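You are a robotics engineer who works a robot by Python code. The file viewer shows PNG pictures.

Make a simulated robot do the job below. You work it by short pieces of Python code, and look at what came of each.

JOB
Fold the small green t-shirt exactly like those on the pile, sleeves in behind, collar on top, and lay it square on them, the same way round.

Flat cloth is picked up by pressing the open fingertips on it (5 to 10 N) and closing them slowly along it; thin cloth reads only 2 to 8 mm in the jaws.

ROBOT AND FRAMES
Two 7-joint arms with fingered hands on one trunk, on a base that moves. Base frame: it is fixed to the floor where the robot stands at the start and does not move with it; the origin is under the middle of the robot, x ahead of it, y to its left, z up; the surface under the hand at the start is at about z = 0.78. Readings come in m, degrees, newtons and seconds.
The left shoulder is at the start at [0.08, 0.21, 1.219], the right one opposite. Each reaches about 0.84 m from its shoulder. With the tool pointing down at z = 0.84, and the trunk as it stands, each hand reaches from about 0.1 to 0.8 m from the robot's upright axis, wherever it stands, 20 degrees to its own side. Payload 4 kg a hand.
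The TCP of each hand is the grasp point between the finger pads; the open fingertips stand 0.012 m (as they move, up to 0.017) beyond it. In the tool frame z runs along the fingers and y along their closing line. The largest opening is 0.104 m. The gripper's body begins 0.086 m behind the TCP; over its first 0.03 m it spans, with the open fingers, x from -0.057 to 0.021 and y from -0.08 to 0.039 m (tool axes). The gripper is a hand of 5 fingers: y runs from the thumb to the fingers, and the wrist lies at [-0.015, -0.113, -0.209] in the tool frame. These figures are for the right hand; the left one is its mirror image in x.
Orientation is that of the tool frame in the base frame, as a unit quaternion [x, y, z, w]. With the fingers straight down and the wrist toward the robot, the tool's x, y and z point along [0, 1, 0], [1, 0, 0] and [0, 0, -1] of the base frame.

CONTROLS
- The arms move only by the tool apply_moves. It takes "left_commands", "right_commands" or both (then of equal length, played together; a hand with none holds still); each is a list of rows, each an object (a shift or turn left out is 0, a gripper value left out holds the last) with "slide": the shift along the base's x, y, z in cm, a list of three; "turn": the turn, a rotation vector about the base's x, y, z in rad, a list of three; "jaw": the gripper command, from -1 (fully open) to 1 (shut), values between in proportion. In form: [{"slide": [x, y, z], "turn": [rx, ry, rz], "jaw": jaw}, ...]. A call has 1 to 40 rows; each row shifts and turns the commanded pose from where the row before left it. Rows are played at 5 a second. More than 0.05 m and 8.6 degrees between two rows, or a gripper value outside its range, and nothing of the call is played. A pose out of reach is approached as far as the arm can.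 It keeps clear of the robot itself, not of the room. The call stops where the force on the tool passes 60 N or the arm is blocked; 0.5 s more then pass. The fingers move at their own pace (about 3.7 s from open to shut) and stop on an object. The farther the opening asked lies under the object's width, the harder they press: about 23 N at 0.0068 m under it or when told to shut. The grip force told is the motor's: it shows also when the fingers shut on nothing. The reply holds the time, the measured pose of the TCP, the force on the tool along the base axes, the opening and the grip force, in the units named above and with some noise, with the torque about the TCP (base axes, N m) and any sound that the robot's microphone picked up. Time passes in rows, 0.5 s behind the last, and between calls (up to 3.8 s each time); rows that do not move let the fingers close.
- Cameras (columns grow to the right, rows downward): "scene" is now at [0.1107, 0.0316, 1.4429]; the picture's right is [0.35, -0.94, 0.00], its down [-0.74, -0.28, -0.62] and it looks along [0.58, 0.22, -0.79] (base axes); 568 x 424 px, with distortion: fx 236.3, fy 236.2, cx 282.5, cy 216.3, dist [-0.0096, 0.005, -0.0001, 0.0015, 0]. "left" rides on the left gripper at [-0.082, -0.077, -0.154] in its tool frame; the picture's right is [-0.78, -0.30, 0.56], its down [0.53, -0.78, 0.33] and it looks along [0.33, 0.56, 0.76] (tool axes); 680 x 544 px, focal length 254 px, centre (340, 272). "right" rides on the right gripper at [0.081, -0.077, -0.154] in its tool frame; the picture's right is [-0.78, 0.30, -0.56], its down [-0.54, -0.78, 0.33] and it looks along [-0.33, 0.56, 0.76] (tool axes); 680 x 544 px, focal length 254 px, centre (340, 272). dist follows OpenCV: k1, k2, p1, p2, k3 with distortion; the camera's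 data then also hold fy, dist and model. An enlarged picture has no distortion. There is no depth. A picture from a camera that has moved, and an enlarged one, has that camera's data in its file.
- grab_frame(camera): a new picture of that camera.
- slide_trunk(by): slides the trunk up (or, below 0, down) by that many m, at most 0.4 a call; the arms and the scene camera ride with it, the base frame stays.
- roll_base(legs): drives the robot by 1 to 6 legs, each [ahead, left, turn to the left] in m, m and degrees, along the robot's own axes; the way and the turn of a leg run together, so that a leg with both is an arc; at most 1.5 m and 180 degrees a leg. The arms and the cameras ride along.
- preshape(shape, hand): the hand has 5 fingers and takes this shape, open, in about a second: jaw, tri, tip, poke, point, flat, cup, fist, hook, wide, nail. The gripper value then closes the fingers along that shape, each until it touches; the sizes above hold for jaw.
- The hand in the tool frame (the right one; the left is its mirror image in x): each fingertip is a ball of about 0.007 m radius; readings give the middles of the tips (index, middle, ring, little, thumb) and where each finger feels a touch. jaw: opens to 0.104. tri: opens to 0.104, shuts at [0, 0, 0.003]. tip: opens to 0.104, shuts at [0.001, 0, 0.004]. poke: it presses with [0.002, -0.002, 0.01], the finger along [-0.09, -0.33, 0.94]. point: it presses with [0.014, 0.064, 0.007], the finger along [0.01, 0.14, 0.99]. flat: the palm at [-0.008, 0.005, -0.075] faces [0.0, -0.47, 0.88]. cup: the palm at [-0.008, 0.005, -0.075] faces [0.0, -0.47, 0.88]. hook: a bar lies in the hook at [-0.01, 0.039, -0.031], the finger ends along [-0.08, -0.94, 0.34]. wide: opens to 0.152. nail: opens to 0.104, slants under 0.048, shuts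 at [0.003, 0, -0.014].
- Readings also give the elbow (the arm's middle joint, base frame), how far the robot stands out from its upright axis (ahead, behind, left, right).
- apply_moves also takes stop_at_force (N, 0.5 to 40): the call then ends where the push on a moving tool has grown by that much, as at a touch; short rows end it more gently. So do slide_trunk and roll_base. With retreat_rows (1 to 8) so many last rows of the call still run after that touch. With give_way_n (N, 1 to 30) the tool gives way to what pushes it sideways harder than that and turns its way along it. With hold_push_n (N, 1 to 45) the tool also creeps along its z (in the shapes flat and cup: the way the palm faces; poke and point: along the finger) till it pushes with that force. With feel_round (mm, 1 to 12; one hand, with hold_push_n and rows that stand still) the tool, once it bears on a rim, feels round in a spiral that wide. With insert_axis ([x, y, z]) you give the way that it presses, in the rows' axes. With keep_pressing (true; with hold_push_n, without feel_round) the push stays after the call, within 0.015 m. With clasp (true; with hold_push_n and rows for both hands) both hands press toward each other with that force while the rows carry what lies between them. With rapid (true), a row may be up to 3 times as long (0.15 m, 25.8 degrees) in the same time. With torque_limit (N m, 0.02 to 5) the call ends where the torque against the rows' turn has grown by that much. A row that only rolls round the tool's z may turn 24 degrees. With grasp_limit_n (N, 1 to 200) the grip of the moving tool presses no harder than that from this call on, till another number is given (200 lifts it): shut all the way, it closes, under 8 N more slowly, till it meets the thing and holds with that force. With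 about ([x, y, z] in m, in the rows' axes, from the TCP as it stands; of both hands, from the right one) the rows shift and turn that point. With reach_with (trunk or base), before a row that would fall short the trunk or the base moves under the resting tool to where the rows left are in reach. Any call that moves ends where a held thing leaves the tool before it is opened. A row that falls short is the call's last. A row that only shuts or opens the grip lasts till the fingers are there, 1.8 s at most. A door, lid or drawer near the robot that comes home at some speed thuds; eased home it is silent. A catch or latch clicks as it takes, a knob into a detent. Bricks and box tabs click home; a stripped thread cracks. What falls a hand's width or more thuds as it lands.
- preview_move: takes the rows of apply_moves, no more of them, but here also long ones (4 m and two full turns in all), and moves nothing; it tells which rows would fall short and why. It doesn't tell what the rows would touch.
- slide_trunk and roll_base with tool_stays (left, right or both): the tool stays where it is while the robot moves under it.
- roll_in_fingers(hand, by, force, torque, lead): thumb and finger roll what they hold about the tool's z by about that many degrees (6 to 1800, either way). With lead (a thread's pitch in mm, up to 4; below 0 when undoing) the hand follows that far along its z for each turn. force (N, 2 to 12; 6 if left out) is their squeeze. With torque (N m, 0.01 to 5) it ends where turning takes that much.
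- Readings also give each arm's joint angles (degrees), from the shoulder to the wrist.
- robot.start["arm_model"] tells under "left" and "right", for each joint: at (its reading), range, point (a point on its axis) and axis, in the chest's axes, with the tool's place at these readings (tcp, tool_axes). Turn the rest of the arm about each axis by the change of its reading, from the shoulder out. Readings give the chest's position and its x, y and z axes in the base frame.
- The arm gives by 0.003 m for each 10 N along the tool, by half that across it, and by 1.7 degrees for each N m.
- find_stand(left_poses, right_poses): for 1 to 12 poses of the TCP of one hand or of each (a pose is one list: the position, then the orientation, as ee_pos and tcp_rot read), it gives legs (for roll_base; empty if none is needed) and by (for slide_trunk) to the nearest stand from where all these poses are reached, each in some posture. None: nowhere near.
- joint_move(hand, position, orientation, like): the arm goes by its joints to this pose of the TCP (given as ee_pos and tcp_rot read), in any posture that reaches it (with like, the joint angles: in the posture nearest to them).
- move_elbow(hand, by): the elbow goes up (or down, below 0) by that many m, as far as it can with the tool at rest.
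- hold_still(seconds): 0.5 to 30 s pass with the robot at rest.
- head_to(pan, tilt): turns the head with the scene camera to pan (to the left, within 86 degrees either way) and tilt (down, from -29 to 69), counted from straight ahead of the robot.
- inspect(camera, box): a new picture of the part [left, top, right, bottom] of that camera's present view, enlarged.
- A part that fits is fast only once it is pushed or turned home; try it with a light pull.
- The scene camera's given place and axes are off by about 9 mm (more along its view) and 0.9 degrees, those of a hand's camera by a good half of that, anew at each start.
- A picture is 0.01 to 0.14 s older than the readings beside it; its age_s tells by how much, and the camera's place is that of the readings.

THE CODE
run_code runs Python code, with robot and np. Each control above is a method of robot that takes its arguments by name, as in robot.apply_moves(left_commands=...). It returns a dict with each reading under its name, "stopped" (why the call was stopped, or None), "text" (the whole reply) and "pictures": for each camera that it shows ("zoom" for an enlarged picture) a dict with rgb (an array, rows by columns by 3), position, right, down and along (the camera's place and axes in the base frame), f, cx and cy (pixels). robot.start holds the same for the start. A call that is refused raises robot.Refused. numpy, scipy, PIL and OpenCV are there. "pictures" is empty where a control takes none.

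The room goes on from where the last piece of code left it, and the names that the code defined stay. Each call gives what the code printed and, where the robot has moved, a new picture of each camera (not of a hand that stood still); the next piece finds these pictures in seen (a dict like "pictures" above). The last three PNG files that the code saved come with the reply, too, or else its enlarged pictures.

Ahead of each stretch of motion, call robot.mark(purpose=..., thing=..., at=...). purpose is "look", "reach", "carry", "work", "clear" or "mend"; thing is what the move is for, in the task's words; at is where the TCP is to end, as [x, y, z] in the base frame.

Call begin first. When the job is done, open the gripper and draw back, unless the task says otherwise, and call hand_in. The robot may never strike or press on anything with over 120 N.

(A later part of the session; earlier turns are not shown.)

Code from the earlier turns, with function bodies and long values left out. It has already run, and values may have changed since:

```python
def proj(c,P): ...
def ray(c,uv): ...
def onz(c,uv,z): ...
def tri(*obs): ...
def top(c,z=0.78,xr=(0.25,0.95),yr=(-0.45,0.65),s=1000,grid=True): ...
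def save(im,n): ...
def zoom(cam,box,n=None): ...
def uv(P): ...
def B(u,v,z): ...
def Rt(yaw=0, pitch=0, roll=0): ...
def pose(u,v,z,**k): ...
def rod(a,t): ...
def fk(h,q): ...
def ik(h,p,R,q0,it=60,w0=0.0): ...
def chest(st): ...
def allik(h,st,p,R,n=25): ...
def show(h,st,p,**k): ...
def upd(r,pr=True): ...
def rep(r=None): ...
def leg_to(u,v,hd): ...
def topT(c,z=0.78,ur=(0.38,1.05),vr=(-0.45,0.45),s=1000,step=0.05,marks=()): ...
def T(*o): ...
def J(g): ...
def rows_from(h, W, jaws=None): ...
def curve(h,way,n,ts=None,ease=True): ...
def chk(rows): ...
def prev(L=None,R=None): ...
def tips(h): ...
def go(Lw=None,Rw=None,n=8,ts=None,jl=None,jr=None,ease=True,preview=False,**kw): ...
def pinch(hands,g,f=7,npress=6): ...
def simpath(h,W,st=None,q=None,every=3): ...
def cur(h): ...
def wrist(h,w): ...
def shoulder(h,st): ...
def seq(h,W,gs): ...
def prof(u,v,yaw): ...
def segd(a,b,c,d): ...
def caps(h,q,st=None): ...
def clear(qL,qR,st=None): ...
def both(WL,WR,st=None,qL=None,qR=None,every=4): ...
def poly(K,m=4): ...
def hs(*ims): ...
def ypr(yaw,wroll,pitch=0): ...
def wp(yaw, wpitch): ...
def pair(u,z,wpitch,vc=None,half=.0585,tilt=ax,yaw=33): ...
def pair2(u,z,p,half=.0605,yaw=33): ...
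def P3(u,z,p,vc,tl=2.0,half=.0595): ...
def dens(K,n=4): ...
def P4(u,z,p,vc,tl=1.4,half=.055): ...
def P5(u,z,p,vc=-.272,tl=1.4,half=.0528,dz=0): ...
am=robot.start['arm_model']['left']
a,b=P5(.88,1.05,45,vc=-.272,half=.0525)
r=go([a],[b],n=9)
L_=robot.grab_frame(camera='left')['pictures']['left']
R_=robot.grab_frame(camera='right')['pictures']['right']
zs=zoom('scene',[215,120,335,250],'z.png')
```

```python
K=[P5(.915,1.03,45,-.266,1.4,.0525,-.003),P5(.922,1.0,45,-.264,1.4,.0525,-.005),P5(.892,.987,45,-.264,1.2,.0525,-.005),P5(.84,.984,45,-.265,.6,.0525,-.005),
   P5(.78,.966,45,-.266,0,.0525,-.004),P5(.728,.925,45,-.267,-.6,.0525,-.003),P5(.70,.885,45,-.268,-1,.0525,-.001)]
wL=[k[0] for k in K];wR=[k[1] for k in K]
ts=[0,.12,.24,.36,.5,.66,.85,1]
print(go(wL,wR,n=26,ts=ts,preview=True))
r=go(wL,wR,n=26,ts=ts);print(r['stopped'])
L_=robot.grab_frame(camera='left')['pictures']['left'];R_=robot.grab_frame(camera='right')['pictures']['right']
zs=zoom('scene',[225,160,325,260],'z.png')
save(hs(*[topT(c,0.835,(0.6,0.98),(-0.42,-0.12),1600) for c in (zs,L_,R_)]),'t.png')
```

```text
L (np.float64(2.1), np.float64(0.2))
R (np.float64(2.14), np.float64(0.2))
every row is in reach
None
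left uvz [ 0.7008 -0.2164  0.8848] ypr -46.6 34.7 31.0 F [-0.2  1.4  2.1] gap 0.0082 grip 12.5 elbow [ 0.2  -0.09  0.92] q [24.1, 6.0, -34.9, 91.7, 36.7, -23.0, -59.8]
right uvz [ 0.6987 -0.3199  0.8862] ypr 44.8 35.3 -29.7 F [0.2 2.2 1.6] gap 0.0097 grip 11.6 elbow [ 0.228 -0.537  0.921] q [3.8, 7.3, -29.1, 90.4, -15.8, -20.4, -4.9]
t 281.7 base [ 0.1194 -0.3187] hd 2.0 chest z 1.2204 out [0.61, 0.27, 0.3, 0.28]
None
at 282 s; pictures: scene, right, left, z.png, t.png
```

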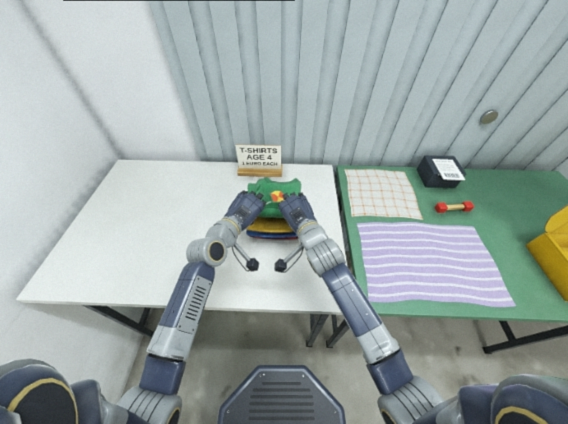

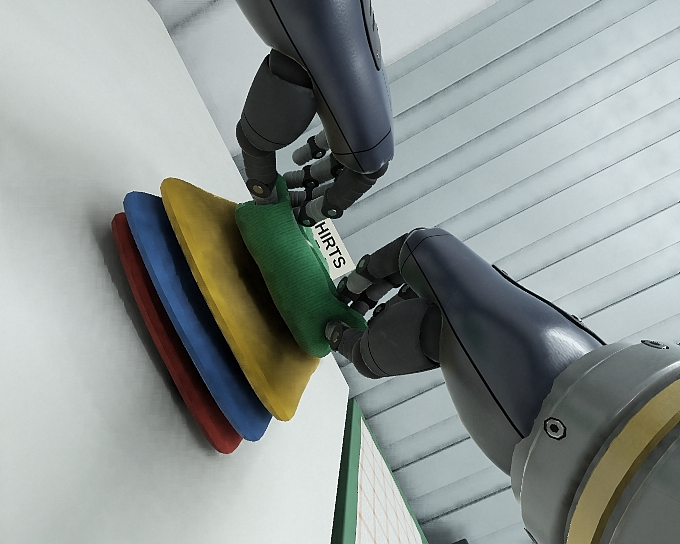

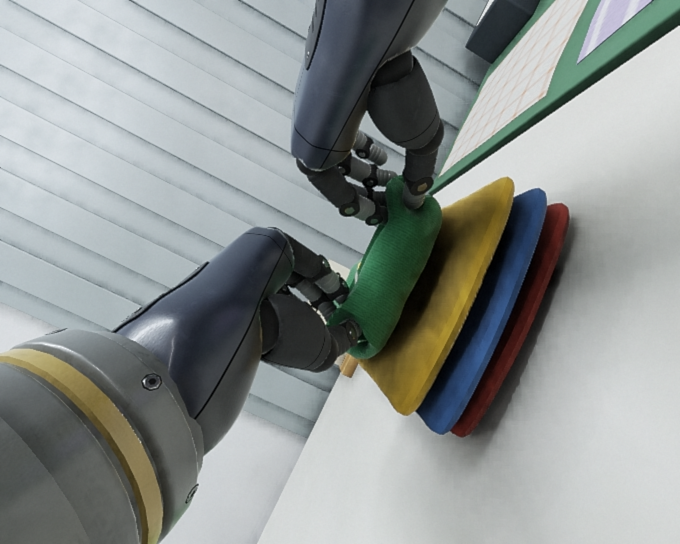

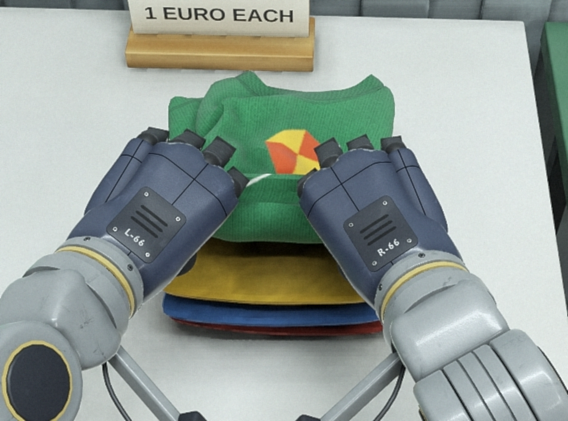

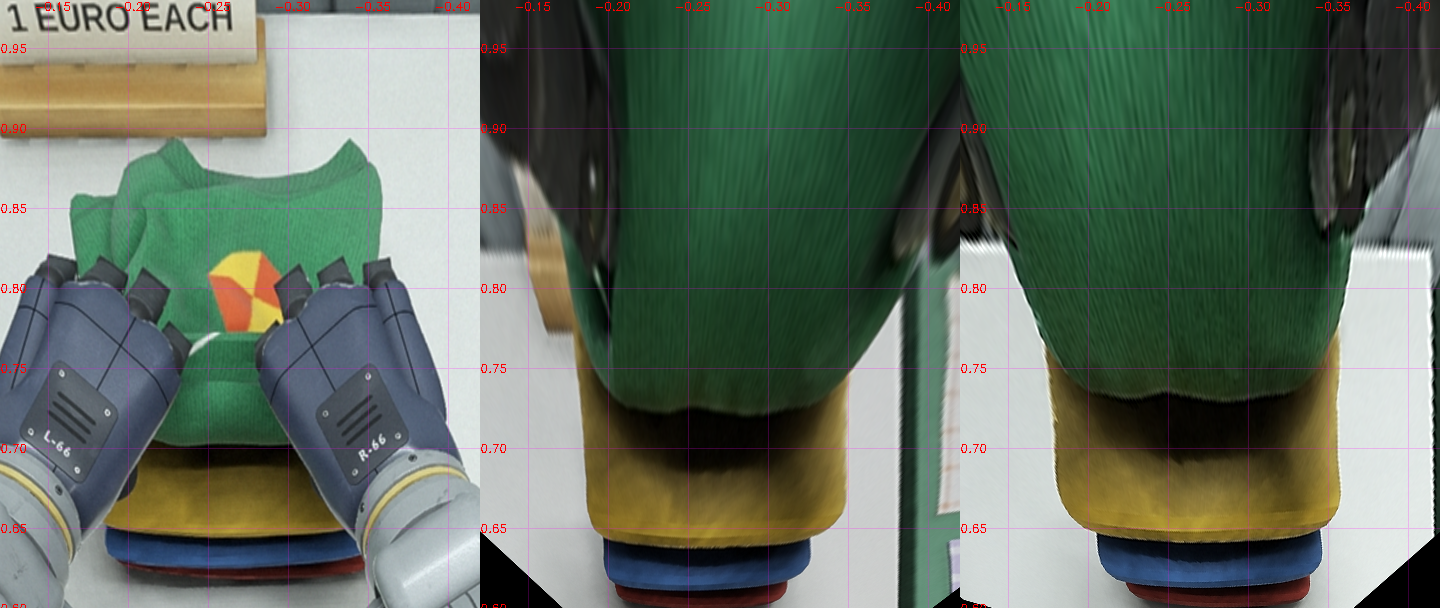

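```python
K=[P5(.683,.868,46,-.267,-.6,.0525),P5(.672,.853,47,-.266,-.3,.0525)]
wL=[k[0] for k in K];wR=[k[1] for k in K]
print(go(wL,wR,n=6,preview=True))
r=go(wL,wR,n=6);print(r['stopped'])
L_=robot.grab_frame(camera='left')['pictures']['left'];R_=robot.grab_frame(camera='right')['pictures']['right']
zs=zoom('scene',[225,160,325,260],'z.png')
save(topT(zs,0.845,(0.6,0.94),(-0.42,-0.12),2000,0.02),'t.png')
print(tips('left').round(3),tips('right').round(3))
```

```text
L (np.float64(0.99), np.float64(0.4))
R (np.float64(1.0), np.float64(0.5))
every row is in reach
None
left uvz [ 0.6717 -0.2125  0.858 ] ypr -47.3 36.2 32.8 F [0.5 0.4 9.5] gap 0.0082 grip 12.4 elbow [ 0.162 -0.111  0.922] q [27.2, -2.3, -33.8, 91.5, 56.2, -19.5, -85.6]
right uvz [ 0.6713 -0.3187  0.8573] ypr 46.3 37.2 -32.0 F [ 3.8 -0.   6.2] gap 0.0097 grip 12.1 elbow [ 0.194 -0.535  0.921] q [1.3, 0.6, -26.5, 88.7, -34.0, -11.5, 9.5]
t 283.4 base [ 0.1194 -0.3187] hd 2.0 chest z 1.2206 out [0.58, 0.27, 0.3, 0.28]
None
[[ 0.682 -0.226  0.862]
 [ 0.685 -0.21   0.867]
 [ 0.686 -0.194  0.873]
 [ 0.684 -0.183  0.889]
 [ 0.669 -0.21   0.852]] [[ 0.682 -0.305  0.861]
 [ 0.686 -0.321  0.869]
 [ 0.687 -0.337  0.874]
 [ 0.685 -0.349  0.888]
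 [ 0.668 -0.32   0.853]]
at 283 s; pictures: scene, right, left, z.png, t.png
```

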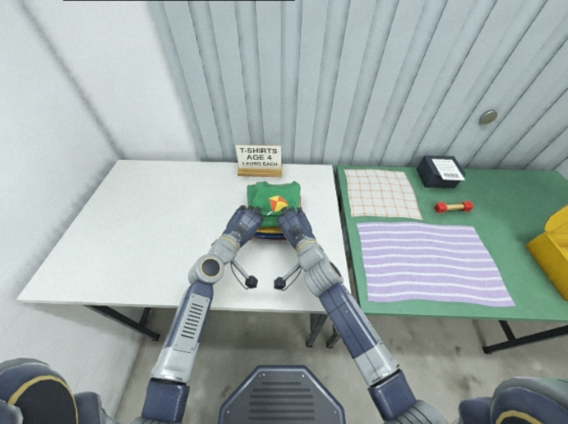

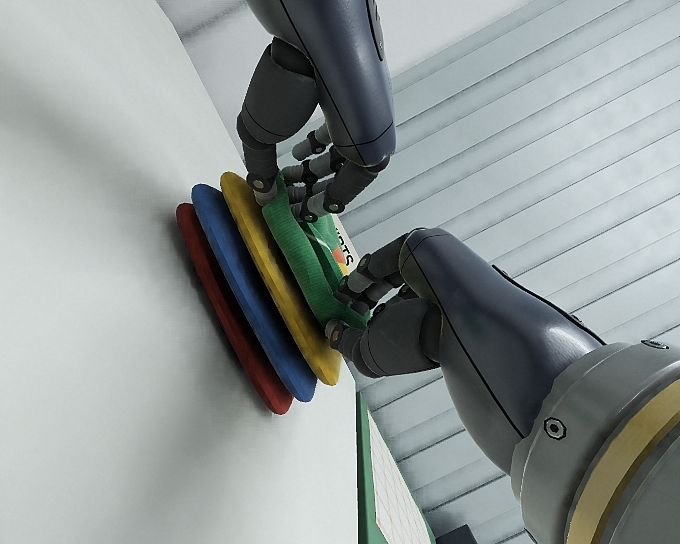

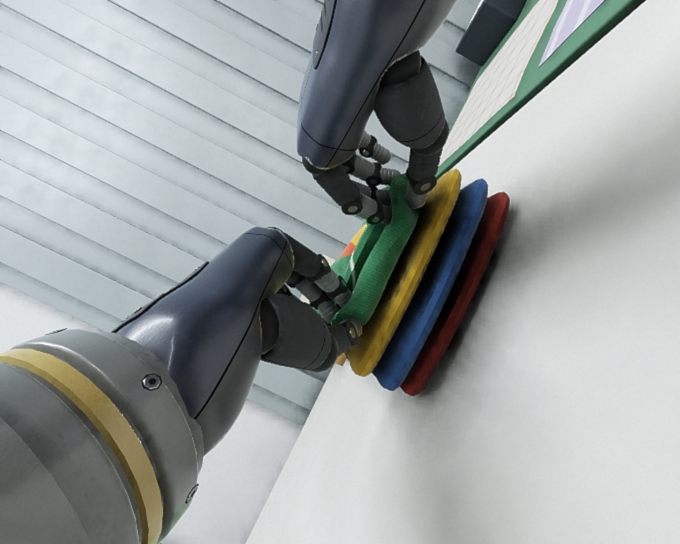

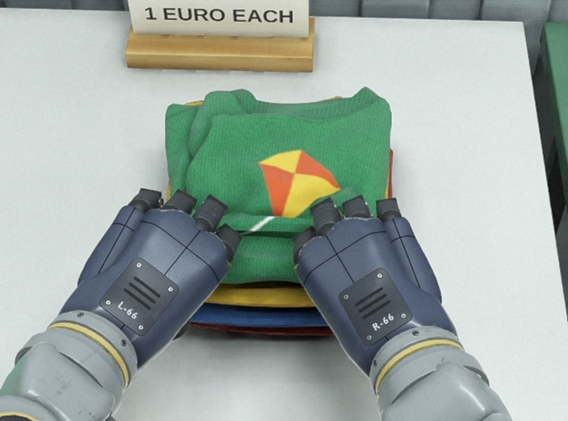

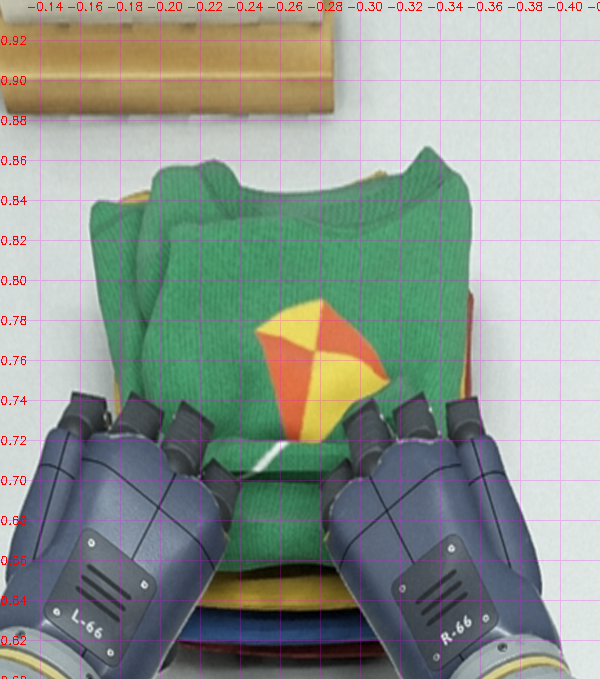

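```python
zl=zoom('left',[300,150,540,410]);zr=zoom('right',[150,150,390,430])
save(hs(zl['rgb'],zr['rgb']),'h.png')
```

```text
at 283 s; pictures: h.png
```

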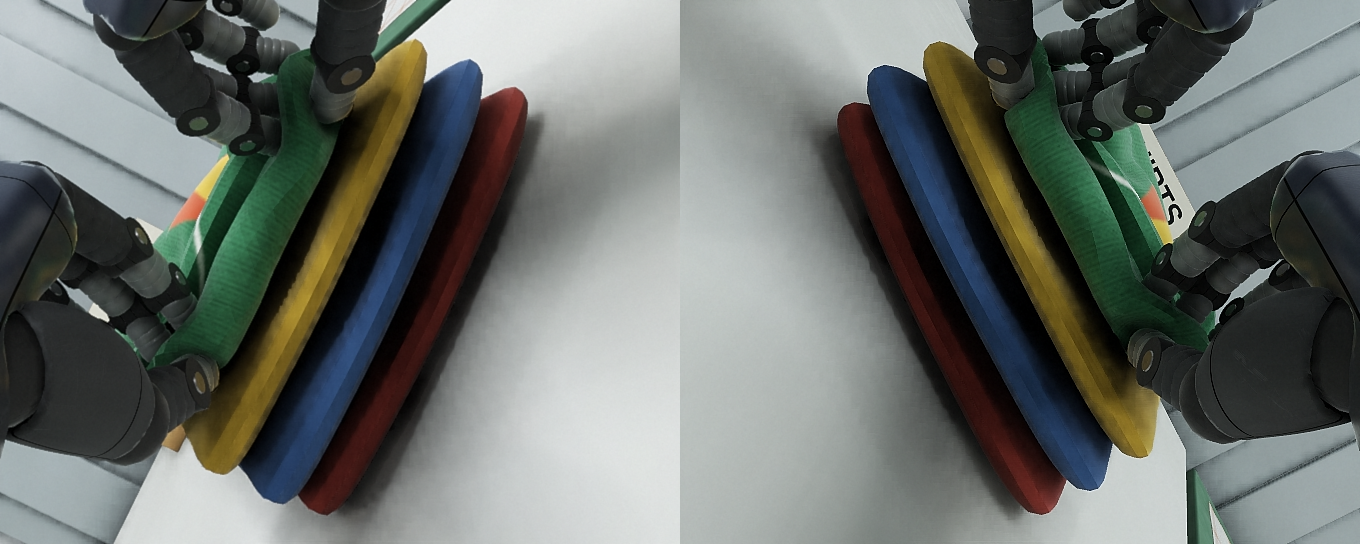

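```python
e=P5(.665,.925,32,-.266,0,.115)
robot.mark(purpose='clear',thing='green t-shirt on the pile',at=B(*e[0][:3]).tolist())
a,b=P5(.672,.864,47,-.266,-.3,.0525)
go([a],[b],n=3,jl=[J(.018),J(.03),J(.034)],jr=[J(.018),J(.03),J(.034)])
K=[P5(.662,.885,44,-.266,0,.058),P5(.66,.912,38,-.266,0,.085),e]
wL=[k[0] for k in K];wR=[k[1] for k in K]
r=go(wL,wR,n=9,jl=J(.04),jr=J(.04));print(r['stopped'])
L_=robot.grab_frame(camera='left')['pictures']['left'];R_=robot.grab_frame(camera='right')['pictures']['right']
zs=zoom('scene',[228,165,318,250],'z.png')
save(topT(zs,0.845,(0.6,0.94),(-0.42,-0.12),2000,0.02),'t.png')
```

```text
left uvz [ 0.6721 -0.2131  0.8614] ypr -47.2 35.7 32.6 F [ 2.2 -0.5  7.6] gap 0.0371 grip 0.2 elbow [ 0.163 -0.109  0.921] q [27.1, -2.0, -34.1, 92.3, 52.3, -20.1, -81.5]
right uvz [ 0.671  -0.3179  0.8625] ypr 46.7 36.2 -32.3 F [0.8 1.2 5.3] gap 0.0367 grip 0.0 elbow [ 0.195 -0.535  0.92 ] q [1.3, 0.9, -26.9, 90.1, -29.1, -13.6, 4.0]
t 284.5 base [ 0.1193 -0.3187] hd 2.0 chest z 1.2205 out [0.59, 0.27, 0.3, 0.28]
left uvz [ 0.6648 -0.1516  0.9229] ypr -40.7 25.4 19.7 F [-1.3  2.2  1.8] gap 0.0402 grip 0.0 elbow [ 0.215 -0.08   0.922] q [31.5, 9.6, -29.8, 104.8, 34.1, -53.9, -49.1]
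right uvz [ 0.6658 -0.3818  0.9223] ypr 40.5 25.2 -19.9 F [-0.   2.6 -0.5] gap 0.0394 grip 0.1 elbow [ 0.227 -0.535  0.921] q [9.0, 7.3, -21.9, 106.6, 11.4, -48.9, -28.5]
t 286.9 base [ 0.1194 -0.3187] hd 2.0 chest z 1.2204 out [0.6, 0.27, 0.3, 0.28]
None
at 287 s; pictures: scene, right, left, z.png, t.png
```

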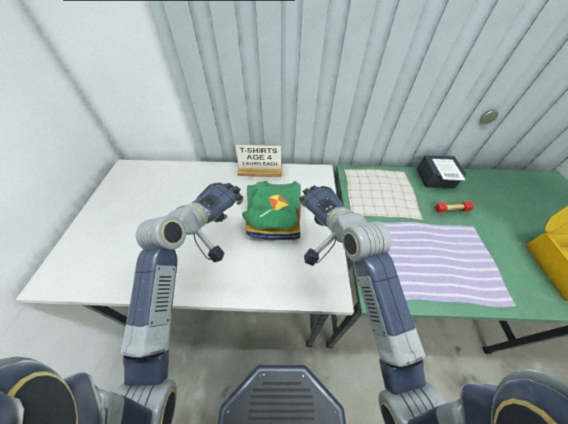

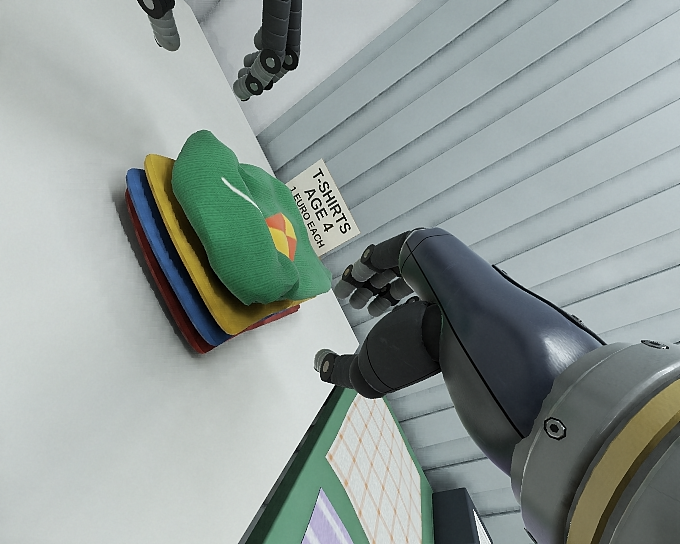

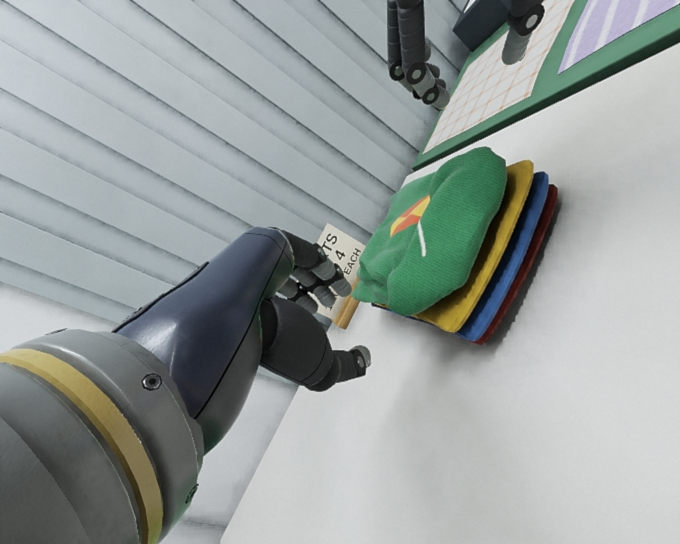

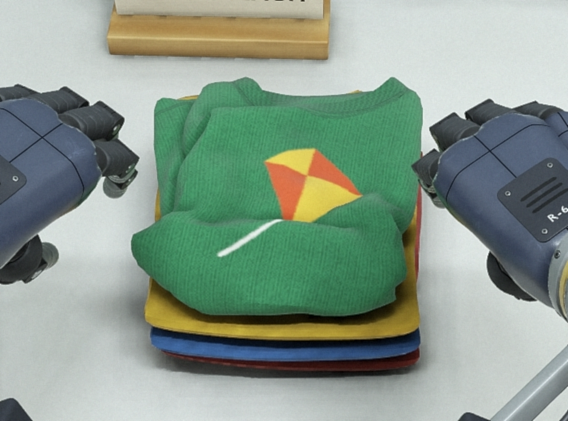

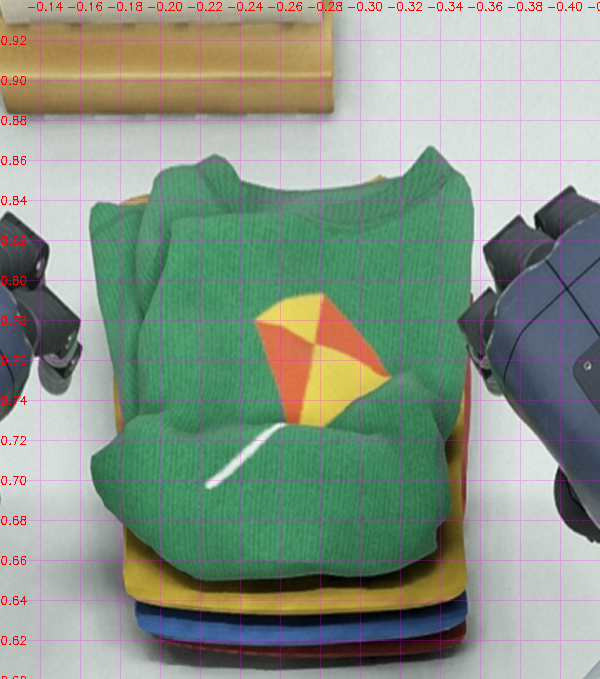

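```python
zl=zoom('left',[340,130,570,360]);zr=zoom('right',[115,120,350,365])
save(hs(zl['rgb'],zr['rgb']),'h.png')
print(zl['rgb'].shape)
```

```text
(544, 680, 3)
at 287 s; pictures: h.png
```

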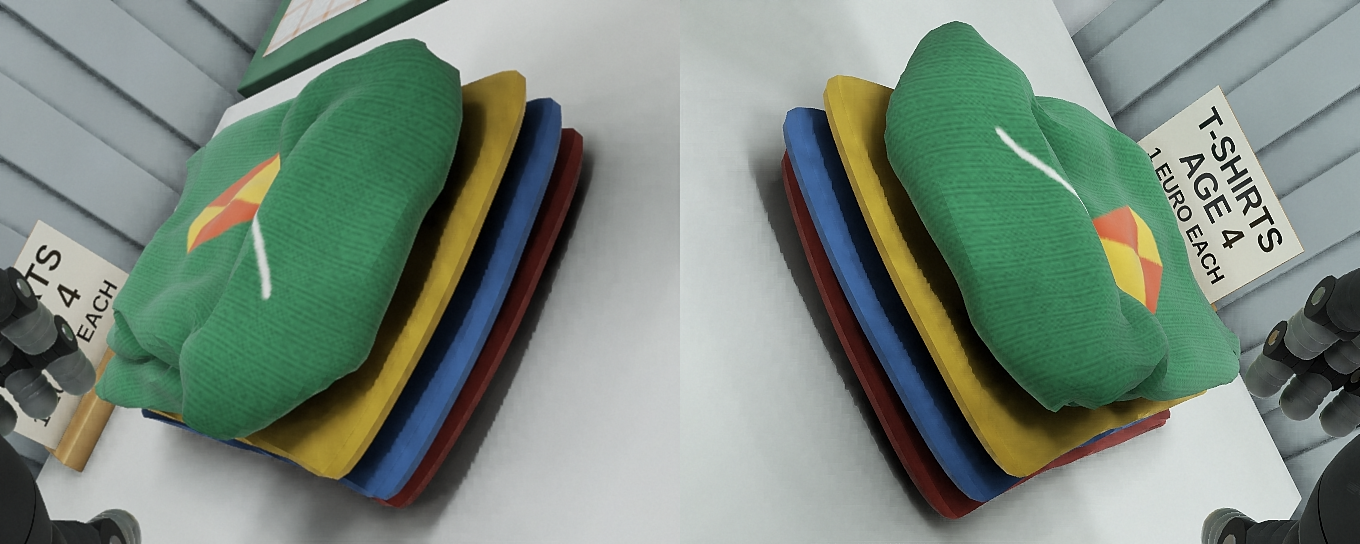

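```python
print('string end',T((zl,(267,297)),(zr,(997-680,129)),(zs,(219,255))))
print('kite top',T((zr,(1128-680,206)),(zs,(314,149))))
print('kite left',T((zl,(188,252)),(zr,(1094-680,220)),(zs,(265,160))))
print('kite centre',T((zl,(232,204)),(zr,(1138-680,250)),(zs,(307,175))))
print('ridge string',T((zl,(256,222)),(zr,(1074-680,192)),(zs,(277,221))))
print('yel nearL',T((zl,(340,478)),(zr,(835-680,77)),(zs,(146,322))))
print('yel nearR',T((zl,(520,73)),(zr,(1015-680,476)),(zs,(417,329))))
print('green L corner',T((zl,(215,440)),(zr,(960-680,22)),(zs,(132,243))))
print('green R corner',T((zl,(415,40)),(zr,(1055-680,410)),(zs,(395,296))))
print('hem L corner',T((zl,(98,392)),(zs,(157,102))))
print('sh R',T((zr,(1238-680,378)),(zs,(420,97))))
print('sh L',T((zl,(117,312)),(zs,(204,86))))
```

```text
string end (array([ 0.6742, -0.2297,  0.8765]), array([0.0015, 0.0029, 0.0017]))
kite top (array([ 0.734 , -0.2744,  0.8958]), array([0.0129, 0.0129]))
kite left (array([ 0.7555, -0.2518,  0.8671]), array([0.006 , 0.0092, 0.0042]))
kite centre (array([ 0.7418, -0.2795,  0.8744]), array([0.0037, 0.0035, 0.0004]))
ridge string (array([ 0.6957, -0.2607,  0.8829]), array([0.0026, 0.0028, 0.0024]))
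yel nearL (array([ 0.6548, -0.1828,  0.832 ]), array([0.0022, 0.005 , 0.0035]))
yel nearR (array([ 0.6611, -0.3532,  0.8256]), array([0.0018, 0.002 , 0.0033]))
green L corner (array([ 0.6831, -0.1748,  0.8716]), array([0.0082, 0.0077, 0.0021]))
green R corner (array([ 0.659 , -0.3378,  0.8657]), array([0.0095, 0.0056, 0.0045]))
hem L corner (array([ 0.8234, -0.1704,  0.8545]), array([0.0024, 0.0024]))
sh R (array([ 0.8341, -0.3563,  0.8577]), array([0.0019, 0.0019]))
sh L (array([ 0.815 , -0.2114,  0.8743]), array([0.0087, 0.0087]))
at 287 s; pictures: none, as the robot has not moved
```

```python
sc=robot.grab_frame(camera='scene')['pictures']['scene']
zleg=zoom('scene',[200,290,400,424],'z.png')
for p in [(309,346),(330,347),(255,366),(310,366),(345,410),(220,410)]:
    print(p,uv(onz(sc,p,0.0)).round(3),uv(onz(sc,p,0.3)).round(3))
def P6(u,z,p,vc,tl=0,half=.058,yaw=33): return pair(u,z,p,vc=vc,half=half,tilt=np.radians(tl),yaw=yaw)
for st in [(0.27,-0.12,-14,1.28),(0.28,-0.12,-10,1.32)]:
    print(st)
    K=[P6(.80,.96,15,-.25,0,.09),P6(.83,.90,-12,-.28),P6(.835,.86,-20,-.28),P6(.86,.875,-12,-.263)]
    both(dens([K[0][0]]+[k[0] for k in K]),dens([K[0][1]]+[k[1] for k in K]),st)
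print(robot.start['arm_model']['left'].keys())
for k,v in robot.start['arm_model']['left'].items():
    if isinstance(v,list) and isinstance(v[0],dict): print([j['range'] for j in v])
```

```text
(309, 346) [ 0.469 -0.449  0.   ] [ 0.421 -0.421  0.3  ]
(330, 347) [ 0.469 -0.563  0.   ] [ 0.42  -0.511  0.3  ]
(255, 366) [ 0.365 -0.166  0.   ] [ 0.338 -0.197  0.3  ]
(310, 366) [ 0.376 -0.452  0.   ] [ 0.347 -0.423  0.3  ]
(345, 410) [ 0.205 -0.611  0.   ] [ 0.211 -0.549  0.3  ]
(220, 410) [ 0.181 -0.019  0.   ] [ 0.193 -0.08   0.3  ]
(0.27, -0.12, -14, 1.28)
3 L [  0.8   -0.16   0.96 -33.91  12.54   8.3 ] [ 15.  15. -35. 104.  -0. -68.   1.] [0.46 0.08 0.99] 0.000 
   R [ 0.8  -0.34  0.96 33.91 12.54 -8.3 ] [ 12.  26. -20.  89.  33. -69. -39.] [ 0.39 -0.4   1.  ] 0.000 (np.float64(0.072), 'cam', 'cam', 'wall', np.float64(0.323))
7 L [  0.83  -0.22   0.9  -33.58 -10.04  -6.6 ] [  4.  39. -31.  69.  22. -75.   9.] [0.57 0.04 1.04] 0.000 
   R [  0.83  -0.34   0.9   33.58 -10.04   6.6 ] [  3.  48. -21.  51.  36. -78. -32.] [ 0.49 -0.41  1.07] 0.000 (np.float64(0.008), 'cam', 'cam', 'wall', np.float64(0.352))
11 L [  0.84  -0.22   0.86 -34.65 -16.67 -11.21] [  1.  43. -29.  54.  28. -73.   5.] [0.59 0.03 1.05] 0.000 
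   R [  0.84  -0.34   0.86  34.65 -16.67  11.21] [ -1.  56. -21.  30.  38. -74. -36.] [ 0.52 -0.4   1.1 ] 0.000 (np.float64(0.008), 'cam', 'cam', 'wall', np.float64(0.352))
15 L [  0.86  -0.2    0.88 -33.58 -10.04  -6.6 ] [  5.  41. -30.  60.  24. -70.   3.] [0.58 0.04 1.04] 0.000 
   R [  0.86  -0.32   0.88  33.58 -10.04   6.6 ] [ -2.  54. -21.  36.  37. -69. -35.] [ 0.52 -0.4   1.09] 0.000 (np.float64(0.008), 'cam', 'cam', 'wall', np.float64(0.352))
(0.28, -0.12, -10, 1.32)
3 L [  0.8   -0.16   0.96 -33.91  12.54   8.3 ] [ 12.  13. -38.  99.  -3. -60.   3.] [0.44 0.09 1.02] 0.000 
   R [ 0.8  -0.34  0.96 33.91 12.54 -8.3 ] [ 16.  18. -18.  91.  33. -65. -45.] [ 0.38 -0.38  1.03] 0.000 (np.float64(0.072), 'cam', 'cam', 'wall', np.float64(0.313))
7 L [  0.83  -0.22   0.9  -33.58 -10.04  -6.6 ] [ -1.  39. -34.  62.  23. -68.   9.] [0.57 0.05 1.08] 0.000 
   R [  0.83  -0.34   0.9   33.58 -10.04   6.6 ] [  8.  41. -20.  55.  33. -76. -35.] [ 0.49 -0.41  1.08] 0.000 (np.float64(0.008), 'cam', 'cam', 'wall', np.float64(0.344))
11 L [  0.84  -0.22   0.86 -34.65 -16.67 -11.21] [ -4.  44. -32.  45.  31. -64.   4.] [0.59 0.03 1.09] 0.000 
   R [  0.84  -0.34   0.86  34.65 -16.67  11.21] [  4.  49. -19.  35.  35. -72. -37.] [ 0.53 -0.4   1.11] 0.000 (np.float64(0.008), 'cam', 'cam', 'wall', np.float64(0.344))
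15 L [  0.86  -0.2    0.88 -33.58 -10.04  -6.6 ] [ -0.  41. -33.  52.  26. -62.   3.] [0.58 0.05 1.09] 0.000 
   R [  0.86  -0.32   0.88  33.58 -10.04   6.6 ] [  3.  47. -19.  41.  35. -67. -37.] [ 0.52 -0.4   1.1 ] 0.000 (np.float64(0.008), 'cam', 'cam', 'wall', np.float64(0.344))
dict_keys(['at', 'range', 'point', 'axis', 'slides', 'tcp', 'tool_axes'])
at 287 s; pictures: z.png
```

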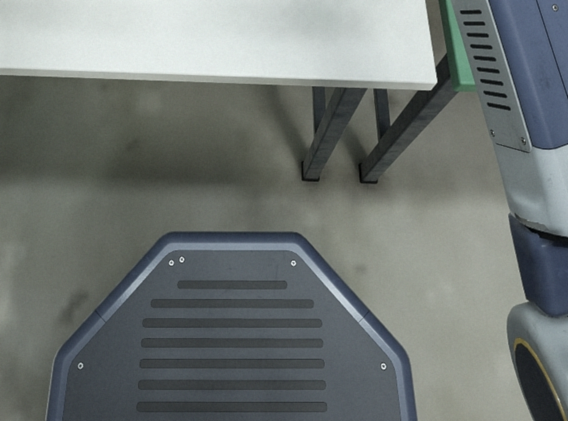

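```python
st=(0.29,-0.16,-9,1.28)
K=[P6(.835,.98,30,-.21,-10,.115),P6(.825,.915,-8,-.28),P6(.83,.86,-20,-.28),P6(.86,.875,-12,-.263)]
both(dens([K[0][0]]+[k[0] for k in K]),dens([K[0][1]]+[k[1] for k in K]),st)
print(robot.start['arm_model']['left']['range'])
robot.mark(purpose='mend',thing='collar end of the green t-shirt, to pull its top half straight',at=B(*K[2][0][:3]).tolist())
r=upd(robot.slide_trunk(by=0.06))
r=upd(robot.roll_base(legs=[leg_to(.29,-.16,-9)]));print(r['stopped'])
L_=robot.grab_frame(camera='left')['pictures']['left'];R_=robot.grab_frame(camera='right')['pictures']['right']
save(hs(L_['rgb'],R_['rgb']),'h.png')
```

```text
3 L [  0.85  -0.1    0.98 -47.12  21.45  21.49] [ 28.  10. -31. 106.  21. -54. -39.] [0.43 0.06 0.98] 0.000 
   R [  0.82  -0.32   0.98  26.11  27.4  -12.71] [ 10.   8. -21. 104.  18. -48. -28.] [ 0.36 -0.4   0.98] 0.000 (np.float64(0.122), 'cam', 'cam', 'wall', np.float64(0.34))
7 L [  0.82  -0.22   0.92 -33.26  -6.7   -4.38] [  4.  34. -32.  79.  19. -78.   7.] [0.55 0.03 1.02] 0.000 
   R [ 0.82 -0.34  0.92 33.26 -6.7   4.38] [  8.  36. -21.  73.  30. -82. -26.] [ 0.49 -0.44  1.03] 0.000 (np.float64(0.008), 'cam', 'cam', 'wall', np.float64(0.368))
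11 L [  0.83  -0.22   0.86 -34.65 -16.67 -11.21] [  2.  39. -30.  61.  28. -75.   3.] [0.58 0.02 1.04] 0.000 
   R [  0.83  -0.34   0.86  34.65 -16.67  11.21] [  4.  44. -21.  51.  33. -80. -28.] [ 0.52 -0.43  1.05] 0.000 (np.float64(0.008), 'cam', 'cam', 'wall', np.float64(0.378))
15 L [  0.86  -0.2    0.88 -33.58 -10.04  -6.6 ] [  5.  38. -30.  65.  25. -72.   1.] [0.57 0.03 1.03] 0.000 
   R [  0.86  -0.32   0.88  33.58 -10.04   6.6 ] [  2.  44. -21.  53.  32. -74. -27.] [ 0.52 -0.43  1.05] 0.000 (np.float64(0.008), 'cam', 'cam', 'wall', np.float64(0.368))
[[-107.0, 107.0], [-66.0, 124.0], [-147.0, 147.0], [2.0, 147.0], [-164.0, 164.0], [-115.0, 115.0], [-172.0, 172.0]]
left uvz [ 0.6652 -0.1518  0.9815] ypr -40.6 25.5 19.7 F [0.5 0.9 1.3] gap 0.0402 grip 0.0 elbow [ 0.213 -0.076  0.982] q [34.6, 9.9, -33.4, 104.6, 34.2, -53.3, -48.6]
right uvz [ 0.6659 -0.3812  0.9814] ypr 40.5 25.0 -20.0 F [-0.1 -1.6 -0.5] gap 0.0394 grip 0.0 elbow [ 0.226 -0.537  0.981] q [10.8, 7.4, -24.0, 106.5, 11.2, -48.7, -28.1]
t 288.2 base [ 0.1194 -0.3187] hd 2.0 chest z 1.2804 out [0.6, 0.27, 0.3, 0.28]
left uvz [ 0.8604 -0.0988  0.9827] ypr -51.8 25.4 19.8 F [-1.1  3.2  1.7] gap 0.0402 grip 0.0 elbow [0.432 0.062 0.982] q [34.6, 9.9, -33.3, 104.8, 34.2, -53.5, -48.5]
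right uvz [ 0.8168 -0.324   0.982 ] ypr 29.4 25.0 -19.9 F [-0.1  1.6 -1.6] gap 0.0394 grip 0.0 elbow [ 0.356 -0.392  0.981] q [10.8, 7.4, -24.0, 106.6, 11.2, -48.8, -28.0]
t 290.5 base [ 0.2905 -0.1577] hd -9.2 chest z 1.2804 out [0.6, 0.27, 0.3, 0.28]
None
at 291 s; pictures: scene, right, left, h.png
```

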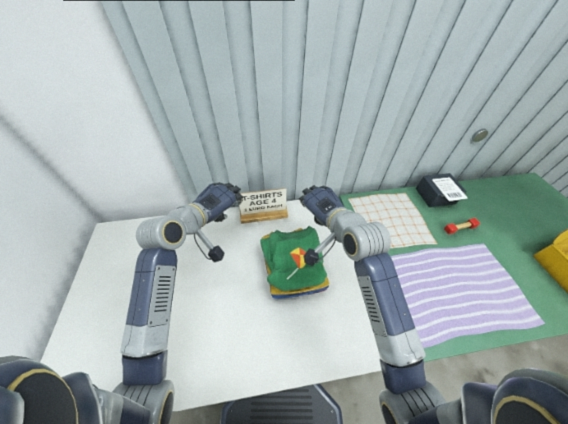

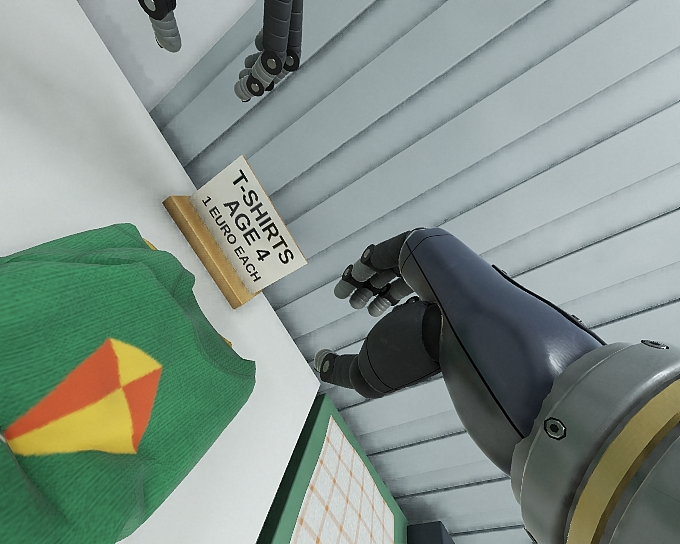

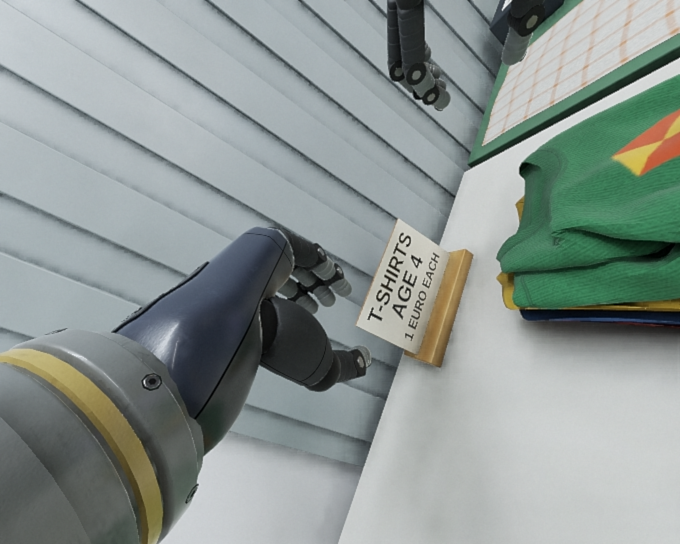

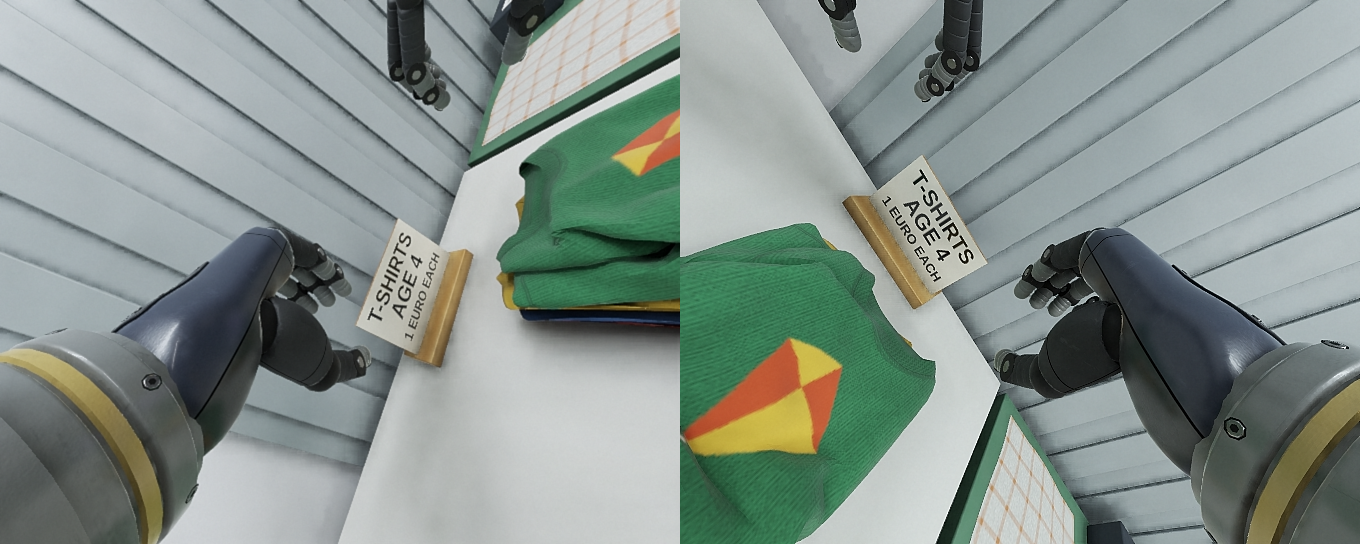

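```python
zl=zoom('left',[470,130,680,340],'l.png');zr=zoom('right',[60,200,290,450],'r.png')
zs=zoom('scene',[250,215,340,305],'z.png')
```

```text
at 291 s; pictures: l.png, r.png, z.png
```

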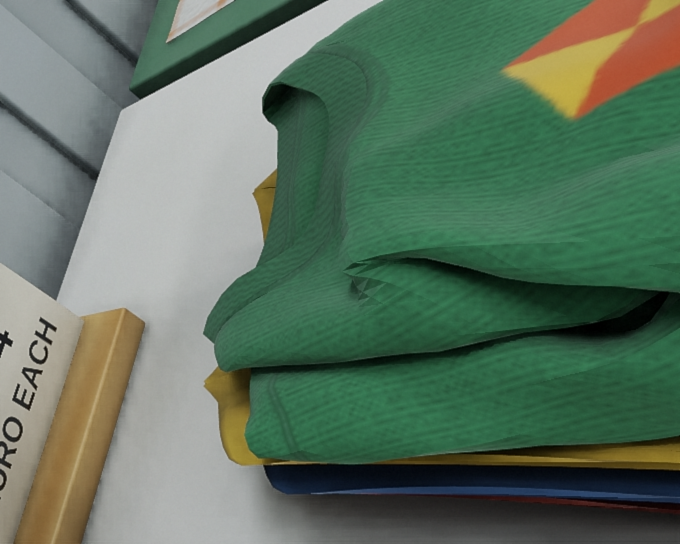

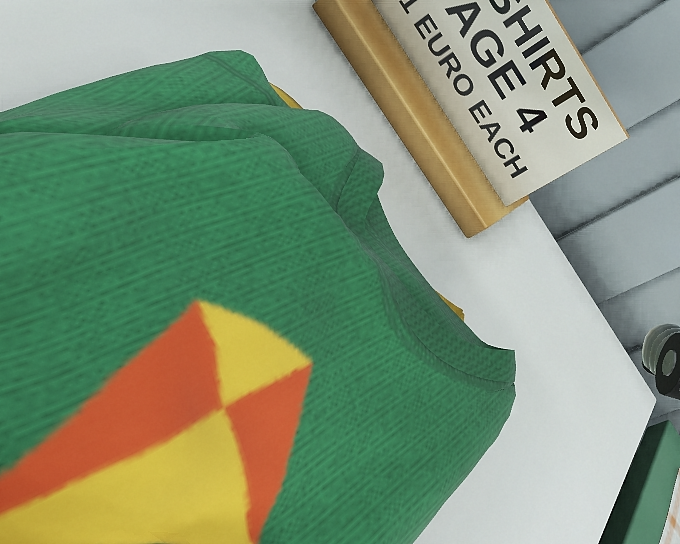

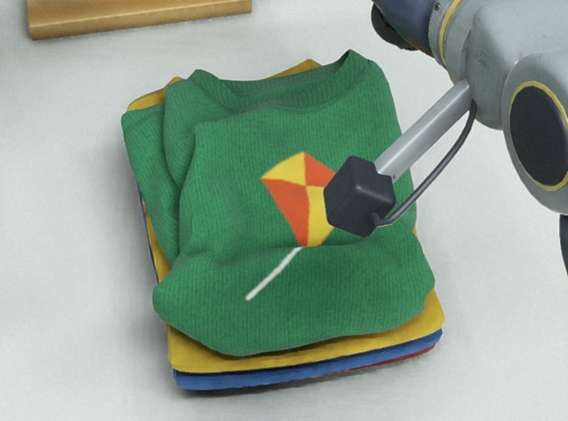

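```python
print('g tipL',T((zl,(204,333)),(zr,(382,163)),(zs,(198,70))))
print('g tipR',T((zl,(263,97)),(zr,(514,351)),(zs,(351,50))))
print('g shL',T((zl,(222,368)),(zr,(320,112)),(zs,(167,90))))
print('g shR',T((zr,(512,412)),(zs,(383,70))))
print('g neck back mid',T((zl,(272,200)),(zr,(420,275)),(zs,(270,79))))
print('hem L',T((zl,(256,455)),(zr,(242,52)),(zs,(122,117))))
print('y tipL',T((zl,(204,384)),(zs,(177,77))))
print('y tipR',T((zl,(253,191)),(zr,(463,313)),(zs,(309,59))))
print('y shL',T((zl,(230,460)),(zs,(128,106))))
print('kite top',T((zl,(503,71)),(zr,(312,362)),(zs,(304,152))))
print('kite left',T((zl,(575,119)),(zr,(197,299)),(zs,(261,178))))
print('bump',T((zl,(348,268)),(zr,(268,135)),(zs,(197,124))))
for n,p in dict(ynearL=(171,366),ynearR=(443,322),gnear=(290,350)).items(): print(n,uv(onz(zs,p,0.826)).round(3),uv(onz(zs,p,0.85)).round(3))
```

```text
g tipL (array([ 0.8662, -0.2281,  0.84  ]), array([0.001 , 0.0037, 0.004 ]))
g tipR (array([ 0.8591, -0.3394,  0.8506]), array([0.0018, 0.0029, 0.0036]))
g shL (array([ 0.8423, -0.202 ,  0.8538]), array([0.0018, 0.0013, 0.0029]))
g shR (array([ 0.8184, -0.3502,  0.8746]), array([0., 0.]))
g neck back mid (array([ 0.8451, -0.2806,  0.8462]), array([0.0023, 0.0043, 0.0052]))
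hem L (array([ 0.827 , -0.1697,  0.8511]), array([0.0002, 0.0035, 0.0037]))
y tipL (array([ 0.8692, -0.2108,  0.8272]), array([0.002, 0.002]))
y tipR (array([ 0.8747, -0.3137,  0.8225]), array([0.0018, 0.0027, 0.0036]))
y shL (array([ 0.8416, -0.1726,  0.8393]), array([0.002, 0.002]))
kite top (array([ 0.7725, -0.2863,  0.8642]), array([0.0015, 0.0018, 0.0033]))
kite left (array([ 0.7537, -0.2534,  0.8712]), array([0.0017, 0.0013, 0.0031]))
bump (array([ 0.7932, -0.216 ,  0.8806]), array([0.0006, 0.0013, 0.0017]))
ynearL [ 0.654 -0.18   0.826] [ 0.645 -0.18   0.85 ]
ynearR [ 0.655 -0.355  0.826] [ 0.646 -0.348  0.85 ]
gnear [ 0.652 -0.255  0.826] [ 0.643 -0.252  0.85 ]
at 291 s; pictures: none, as the robot has not moved
```

```python
def tipsat(h,w,g):
    s=-1 if h=='left' else 1
    t=np.array([[s*.006,g/2+.0068,.004],[-s*.011,g/2+.0068,.0042],[-s*.028,g/2+.0075,0.0],[-s*.043,g/2+.0065,-.015],[0,-g/2-.0078,.001]])
    return np.array([uv(B(*w[:3])+Rt(*w[3:]).apply(x)) for x in t])
hL=[.846,-.226,.885]+wp(-32,-24); hR=[.841,-.342,.888]+wp(32,-24)
print(tipsat('left',hL,.05).round(3),tipsat('right',hR,.05).round(3))
mL=[.84,-.185,.94]+wp(-38,3); mR=[.825,-.345,.945]+wp(30,3)
both(curve('left',[mL,hL],12),curve('right',[mR,hR],12),every=2)
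print(go([mL,hL],[mR,hR],n=12,preview=True))
```

```text
[[ 0.866 -0.248  0.872]
 [ 0.874 -0.234  0.868]
 [ 0.885 -0.219  0.868]
 [ 0.897 -0.206  0.879]
 [ 0.82  -0.209  0.895]] [[ 0.861 -0.32   0.875]
 [ 0.869 -0.334  0.871]
 [ 0.88  -0.349  0.871]
 [ 0.892 -0.362  0.882]
 [ 0.815 -0.359  0.898]]
1 L [  0.85  -0.12   0.97 -48.1   20.67  15.87] [ 30.  13. -35. 104.  25. -57. -35.] [0.45 0.06 0.98] 0.000 
   R [  0.82  -0.33   0.98  29.46  20.46 -15.88] [ 12.  12. -23. 104.  16. -57. -29.] [ 0.38 -0.4   0.98] 0.000 (np.float64(0.116), 'cam', 'cam', 'wall', np.float64(0.331))
3 L [  0.84  -0.15   0.96 -42.48  12.48   9.4 ] [ 22.  20. -37. 100.  17. -65. -16.] [0.49 0.07 0.99] 0.000 
   R [ 0.82 -0.34  0.96 29.64 12.54 -9.17] [ 13.  20. -22.  98.  22. -68. -28.] [ 0.42 -0.42  0.99] 0.000 (np.float64(0.086), 'cam', 'cam', 'wall', np.float64(0.331))
5 L [  0.84  -0.18   0.94 -38.04   2.36   1.85] [ 14.  29. -37.  90.  18. -74.  -3.] [0.53 0.06 1.01] 0.000 
   R [ 0.82 -0.34  0.94 30.03  2.6  -1.5 ] [ 12.  29. -21.  87.  27. -78. -26.] [ 0.46 -0.43  1.01] 0.000 (np.float64(0.057), 'cam', 'cam', 'wall', np.float64(0.34))
7 L [  0.84  -0.21   0.92 -35.73  -7.65  -5.16] [  8.  36. -35.  77.  24. -78.   3.] [0.57 0.04 1.03] 0.000 
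   R [ 0.83 -0.34  0.92 31.3  -7.42  5.45] [  9.  38. -21.  73.  31. -84. -24.] [ 0.5  -0.44  1.03] 0.000 (np.float64(0.032), 'cam', 'cam', 'wall', np.float64(0.356))
9 L [  0.84  -0.22   0.9  -34.58 -15.63 -10.42] [  3.  42. -32.  64.  30. -79.   5.] [0.59 0.03 1.05] 0.000 
   R [  0.84  -0.34   0.9   33.14 -15.51  10.55] [  6.  45. -21.  58.  33. -86. -24.] [ 0.53 -0.44  1.05] 0.000 (np.float64(0.014), 'cam', 'cam', 'wall', np.float64(0.372))
11 L [  0.85  -0.23   0.88 -34.37 -20.18 -13.28] [  1.  46. -31.  56.  33. -79.   5.] [0.61 0.02 1.06] 0.000 
   R [  0.84  -0.34   0.89  34.37 -20.18  13.28] [  4.  49. -21.  47.  34. -86. -25.] [ 0.55 -0.43  1.07] 0.000 (np.float64(0.004), 'cam', 'cam', 'wall', np.float64(0.38))
L (np.float64(1.98), np.float64(6.6))
R (np.float64(1.2), np.float64(6.4))
every row is in reach
None
at 291 s; pictures: scene
```

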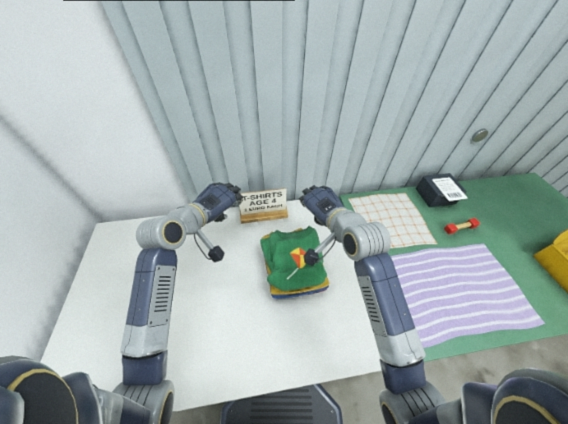

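```python
hL=[.846,-.225,.885]+wp(-39,-24); hR=[.841,-.335,.888]+wp(31,-24)
print(tipsat('left',hL,.05).round(3),tipsat('right',hR,.05).round(3))
mL=[.84,-.185,.94]+wp(-43,3); mR=[.825,-.338,.945]+wp(29,3)
both(curve('left',[mL,hL],12),curve('right',[mR,hR],12),every=6)
robot.mark(purpose='reach',thing='collar of the green t-shirt',at=B(.846,-.225,.85).tolist())
r=go([mL,hL],[mR,hR],n=12,jl=J(.05),jr=J(.05));print(r['stopped'])
L_=robot.grab_frame(camera='left')['pictures']['left'];R_=robot.grab_frame(camera='right')['pictures']['right']
save(hs(L_['rgb'],R_['rgb']),'h.png')
```

```text
[[ 0.864 -0.25   0.873]
 [ 0.873 -0.236  0.868]
 [ 0.885 -0.224  0.868]
 [ 0.899 -0.211  0.878]
 [ 0.822 -0.204  0.894]] [[ 0.861 -0.313  0.875]
 [ 0.869 -0.328  0.871]
 [ 0.88  -0.342  0.871]
 [ 0.892 -0.356  0.882]
 [ 0.815 -0.352  0.899]]
5 L [  0.84  -0.18   0.94 -43.04   2.19   2.05] [ 15.  30. -37.  89.  23. -74.  -9.] [0.54 0.06 1.01] 0.000 
   R [ 0.82 -0.34  0.94 29.03  2.62 -1.46] [ 11.  29. -22.  88.  26. -77. -24.] [ 0.46 -0.43  1.01] 0.000 (np.float64(0.057), 'cam', 'cam', 'wall', np.float64(0.337))
11 L [  0.85  -0.22   0.88 -41.55 -18.43 -15.65] [  2.  46. -32.  54.  38. -78.  -3.] [0.61 0.02 1.06] 0.000 
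   R [  0.84  -0.34   0.89  33.33 -20.4   12.92] [  3.  49. -21.  48.  33. -85. -23.] [ 0.55 -0.43  1.07] 0.000 (np.float64(0.01), 'cam', 'cam', 'wall', np.float64(0.377))
left uvz [ 0.8451 -0.2259  0.8854] ypr -41.5 -18.5 -15.6 F [-0.9  1.3  3.3] gap 0.0484 grip 0.1 elbow [0.607 0.021 1.059] q [1.7, 45.7, -30.4, 55.4, 36.9, -79.3, -2.7]
right uvz [ 0.8413 -0.3351  0.8886] ypr 33.1 -20.3 13.0 F [-2.6  0.5  1.1] gap 0.0472 grip 0.1 elbow [ 0.545 -0.429  1.067] q [3.1, 48.4, -20.4, 49.7, 32.8, -86.0, -23.1]
t 293.6 base [ 0.2905 -0.1577] hd -9.2 chest z 1.2804 out [0.66, 0.27, 0.29, 0.29]
None
at 294 s; pictures: scene, right, left, h.png
```

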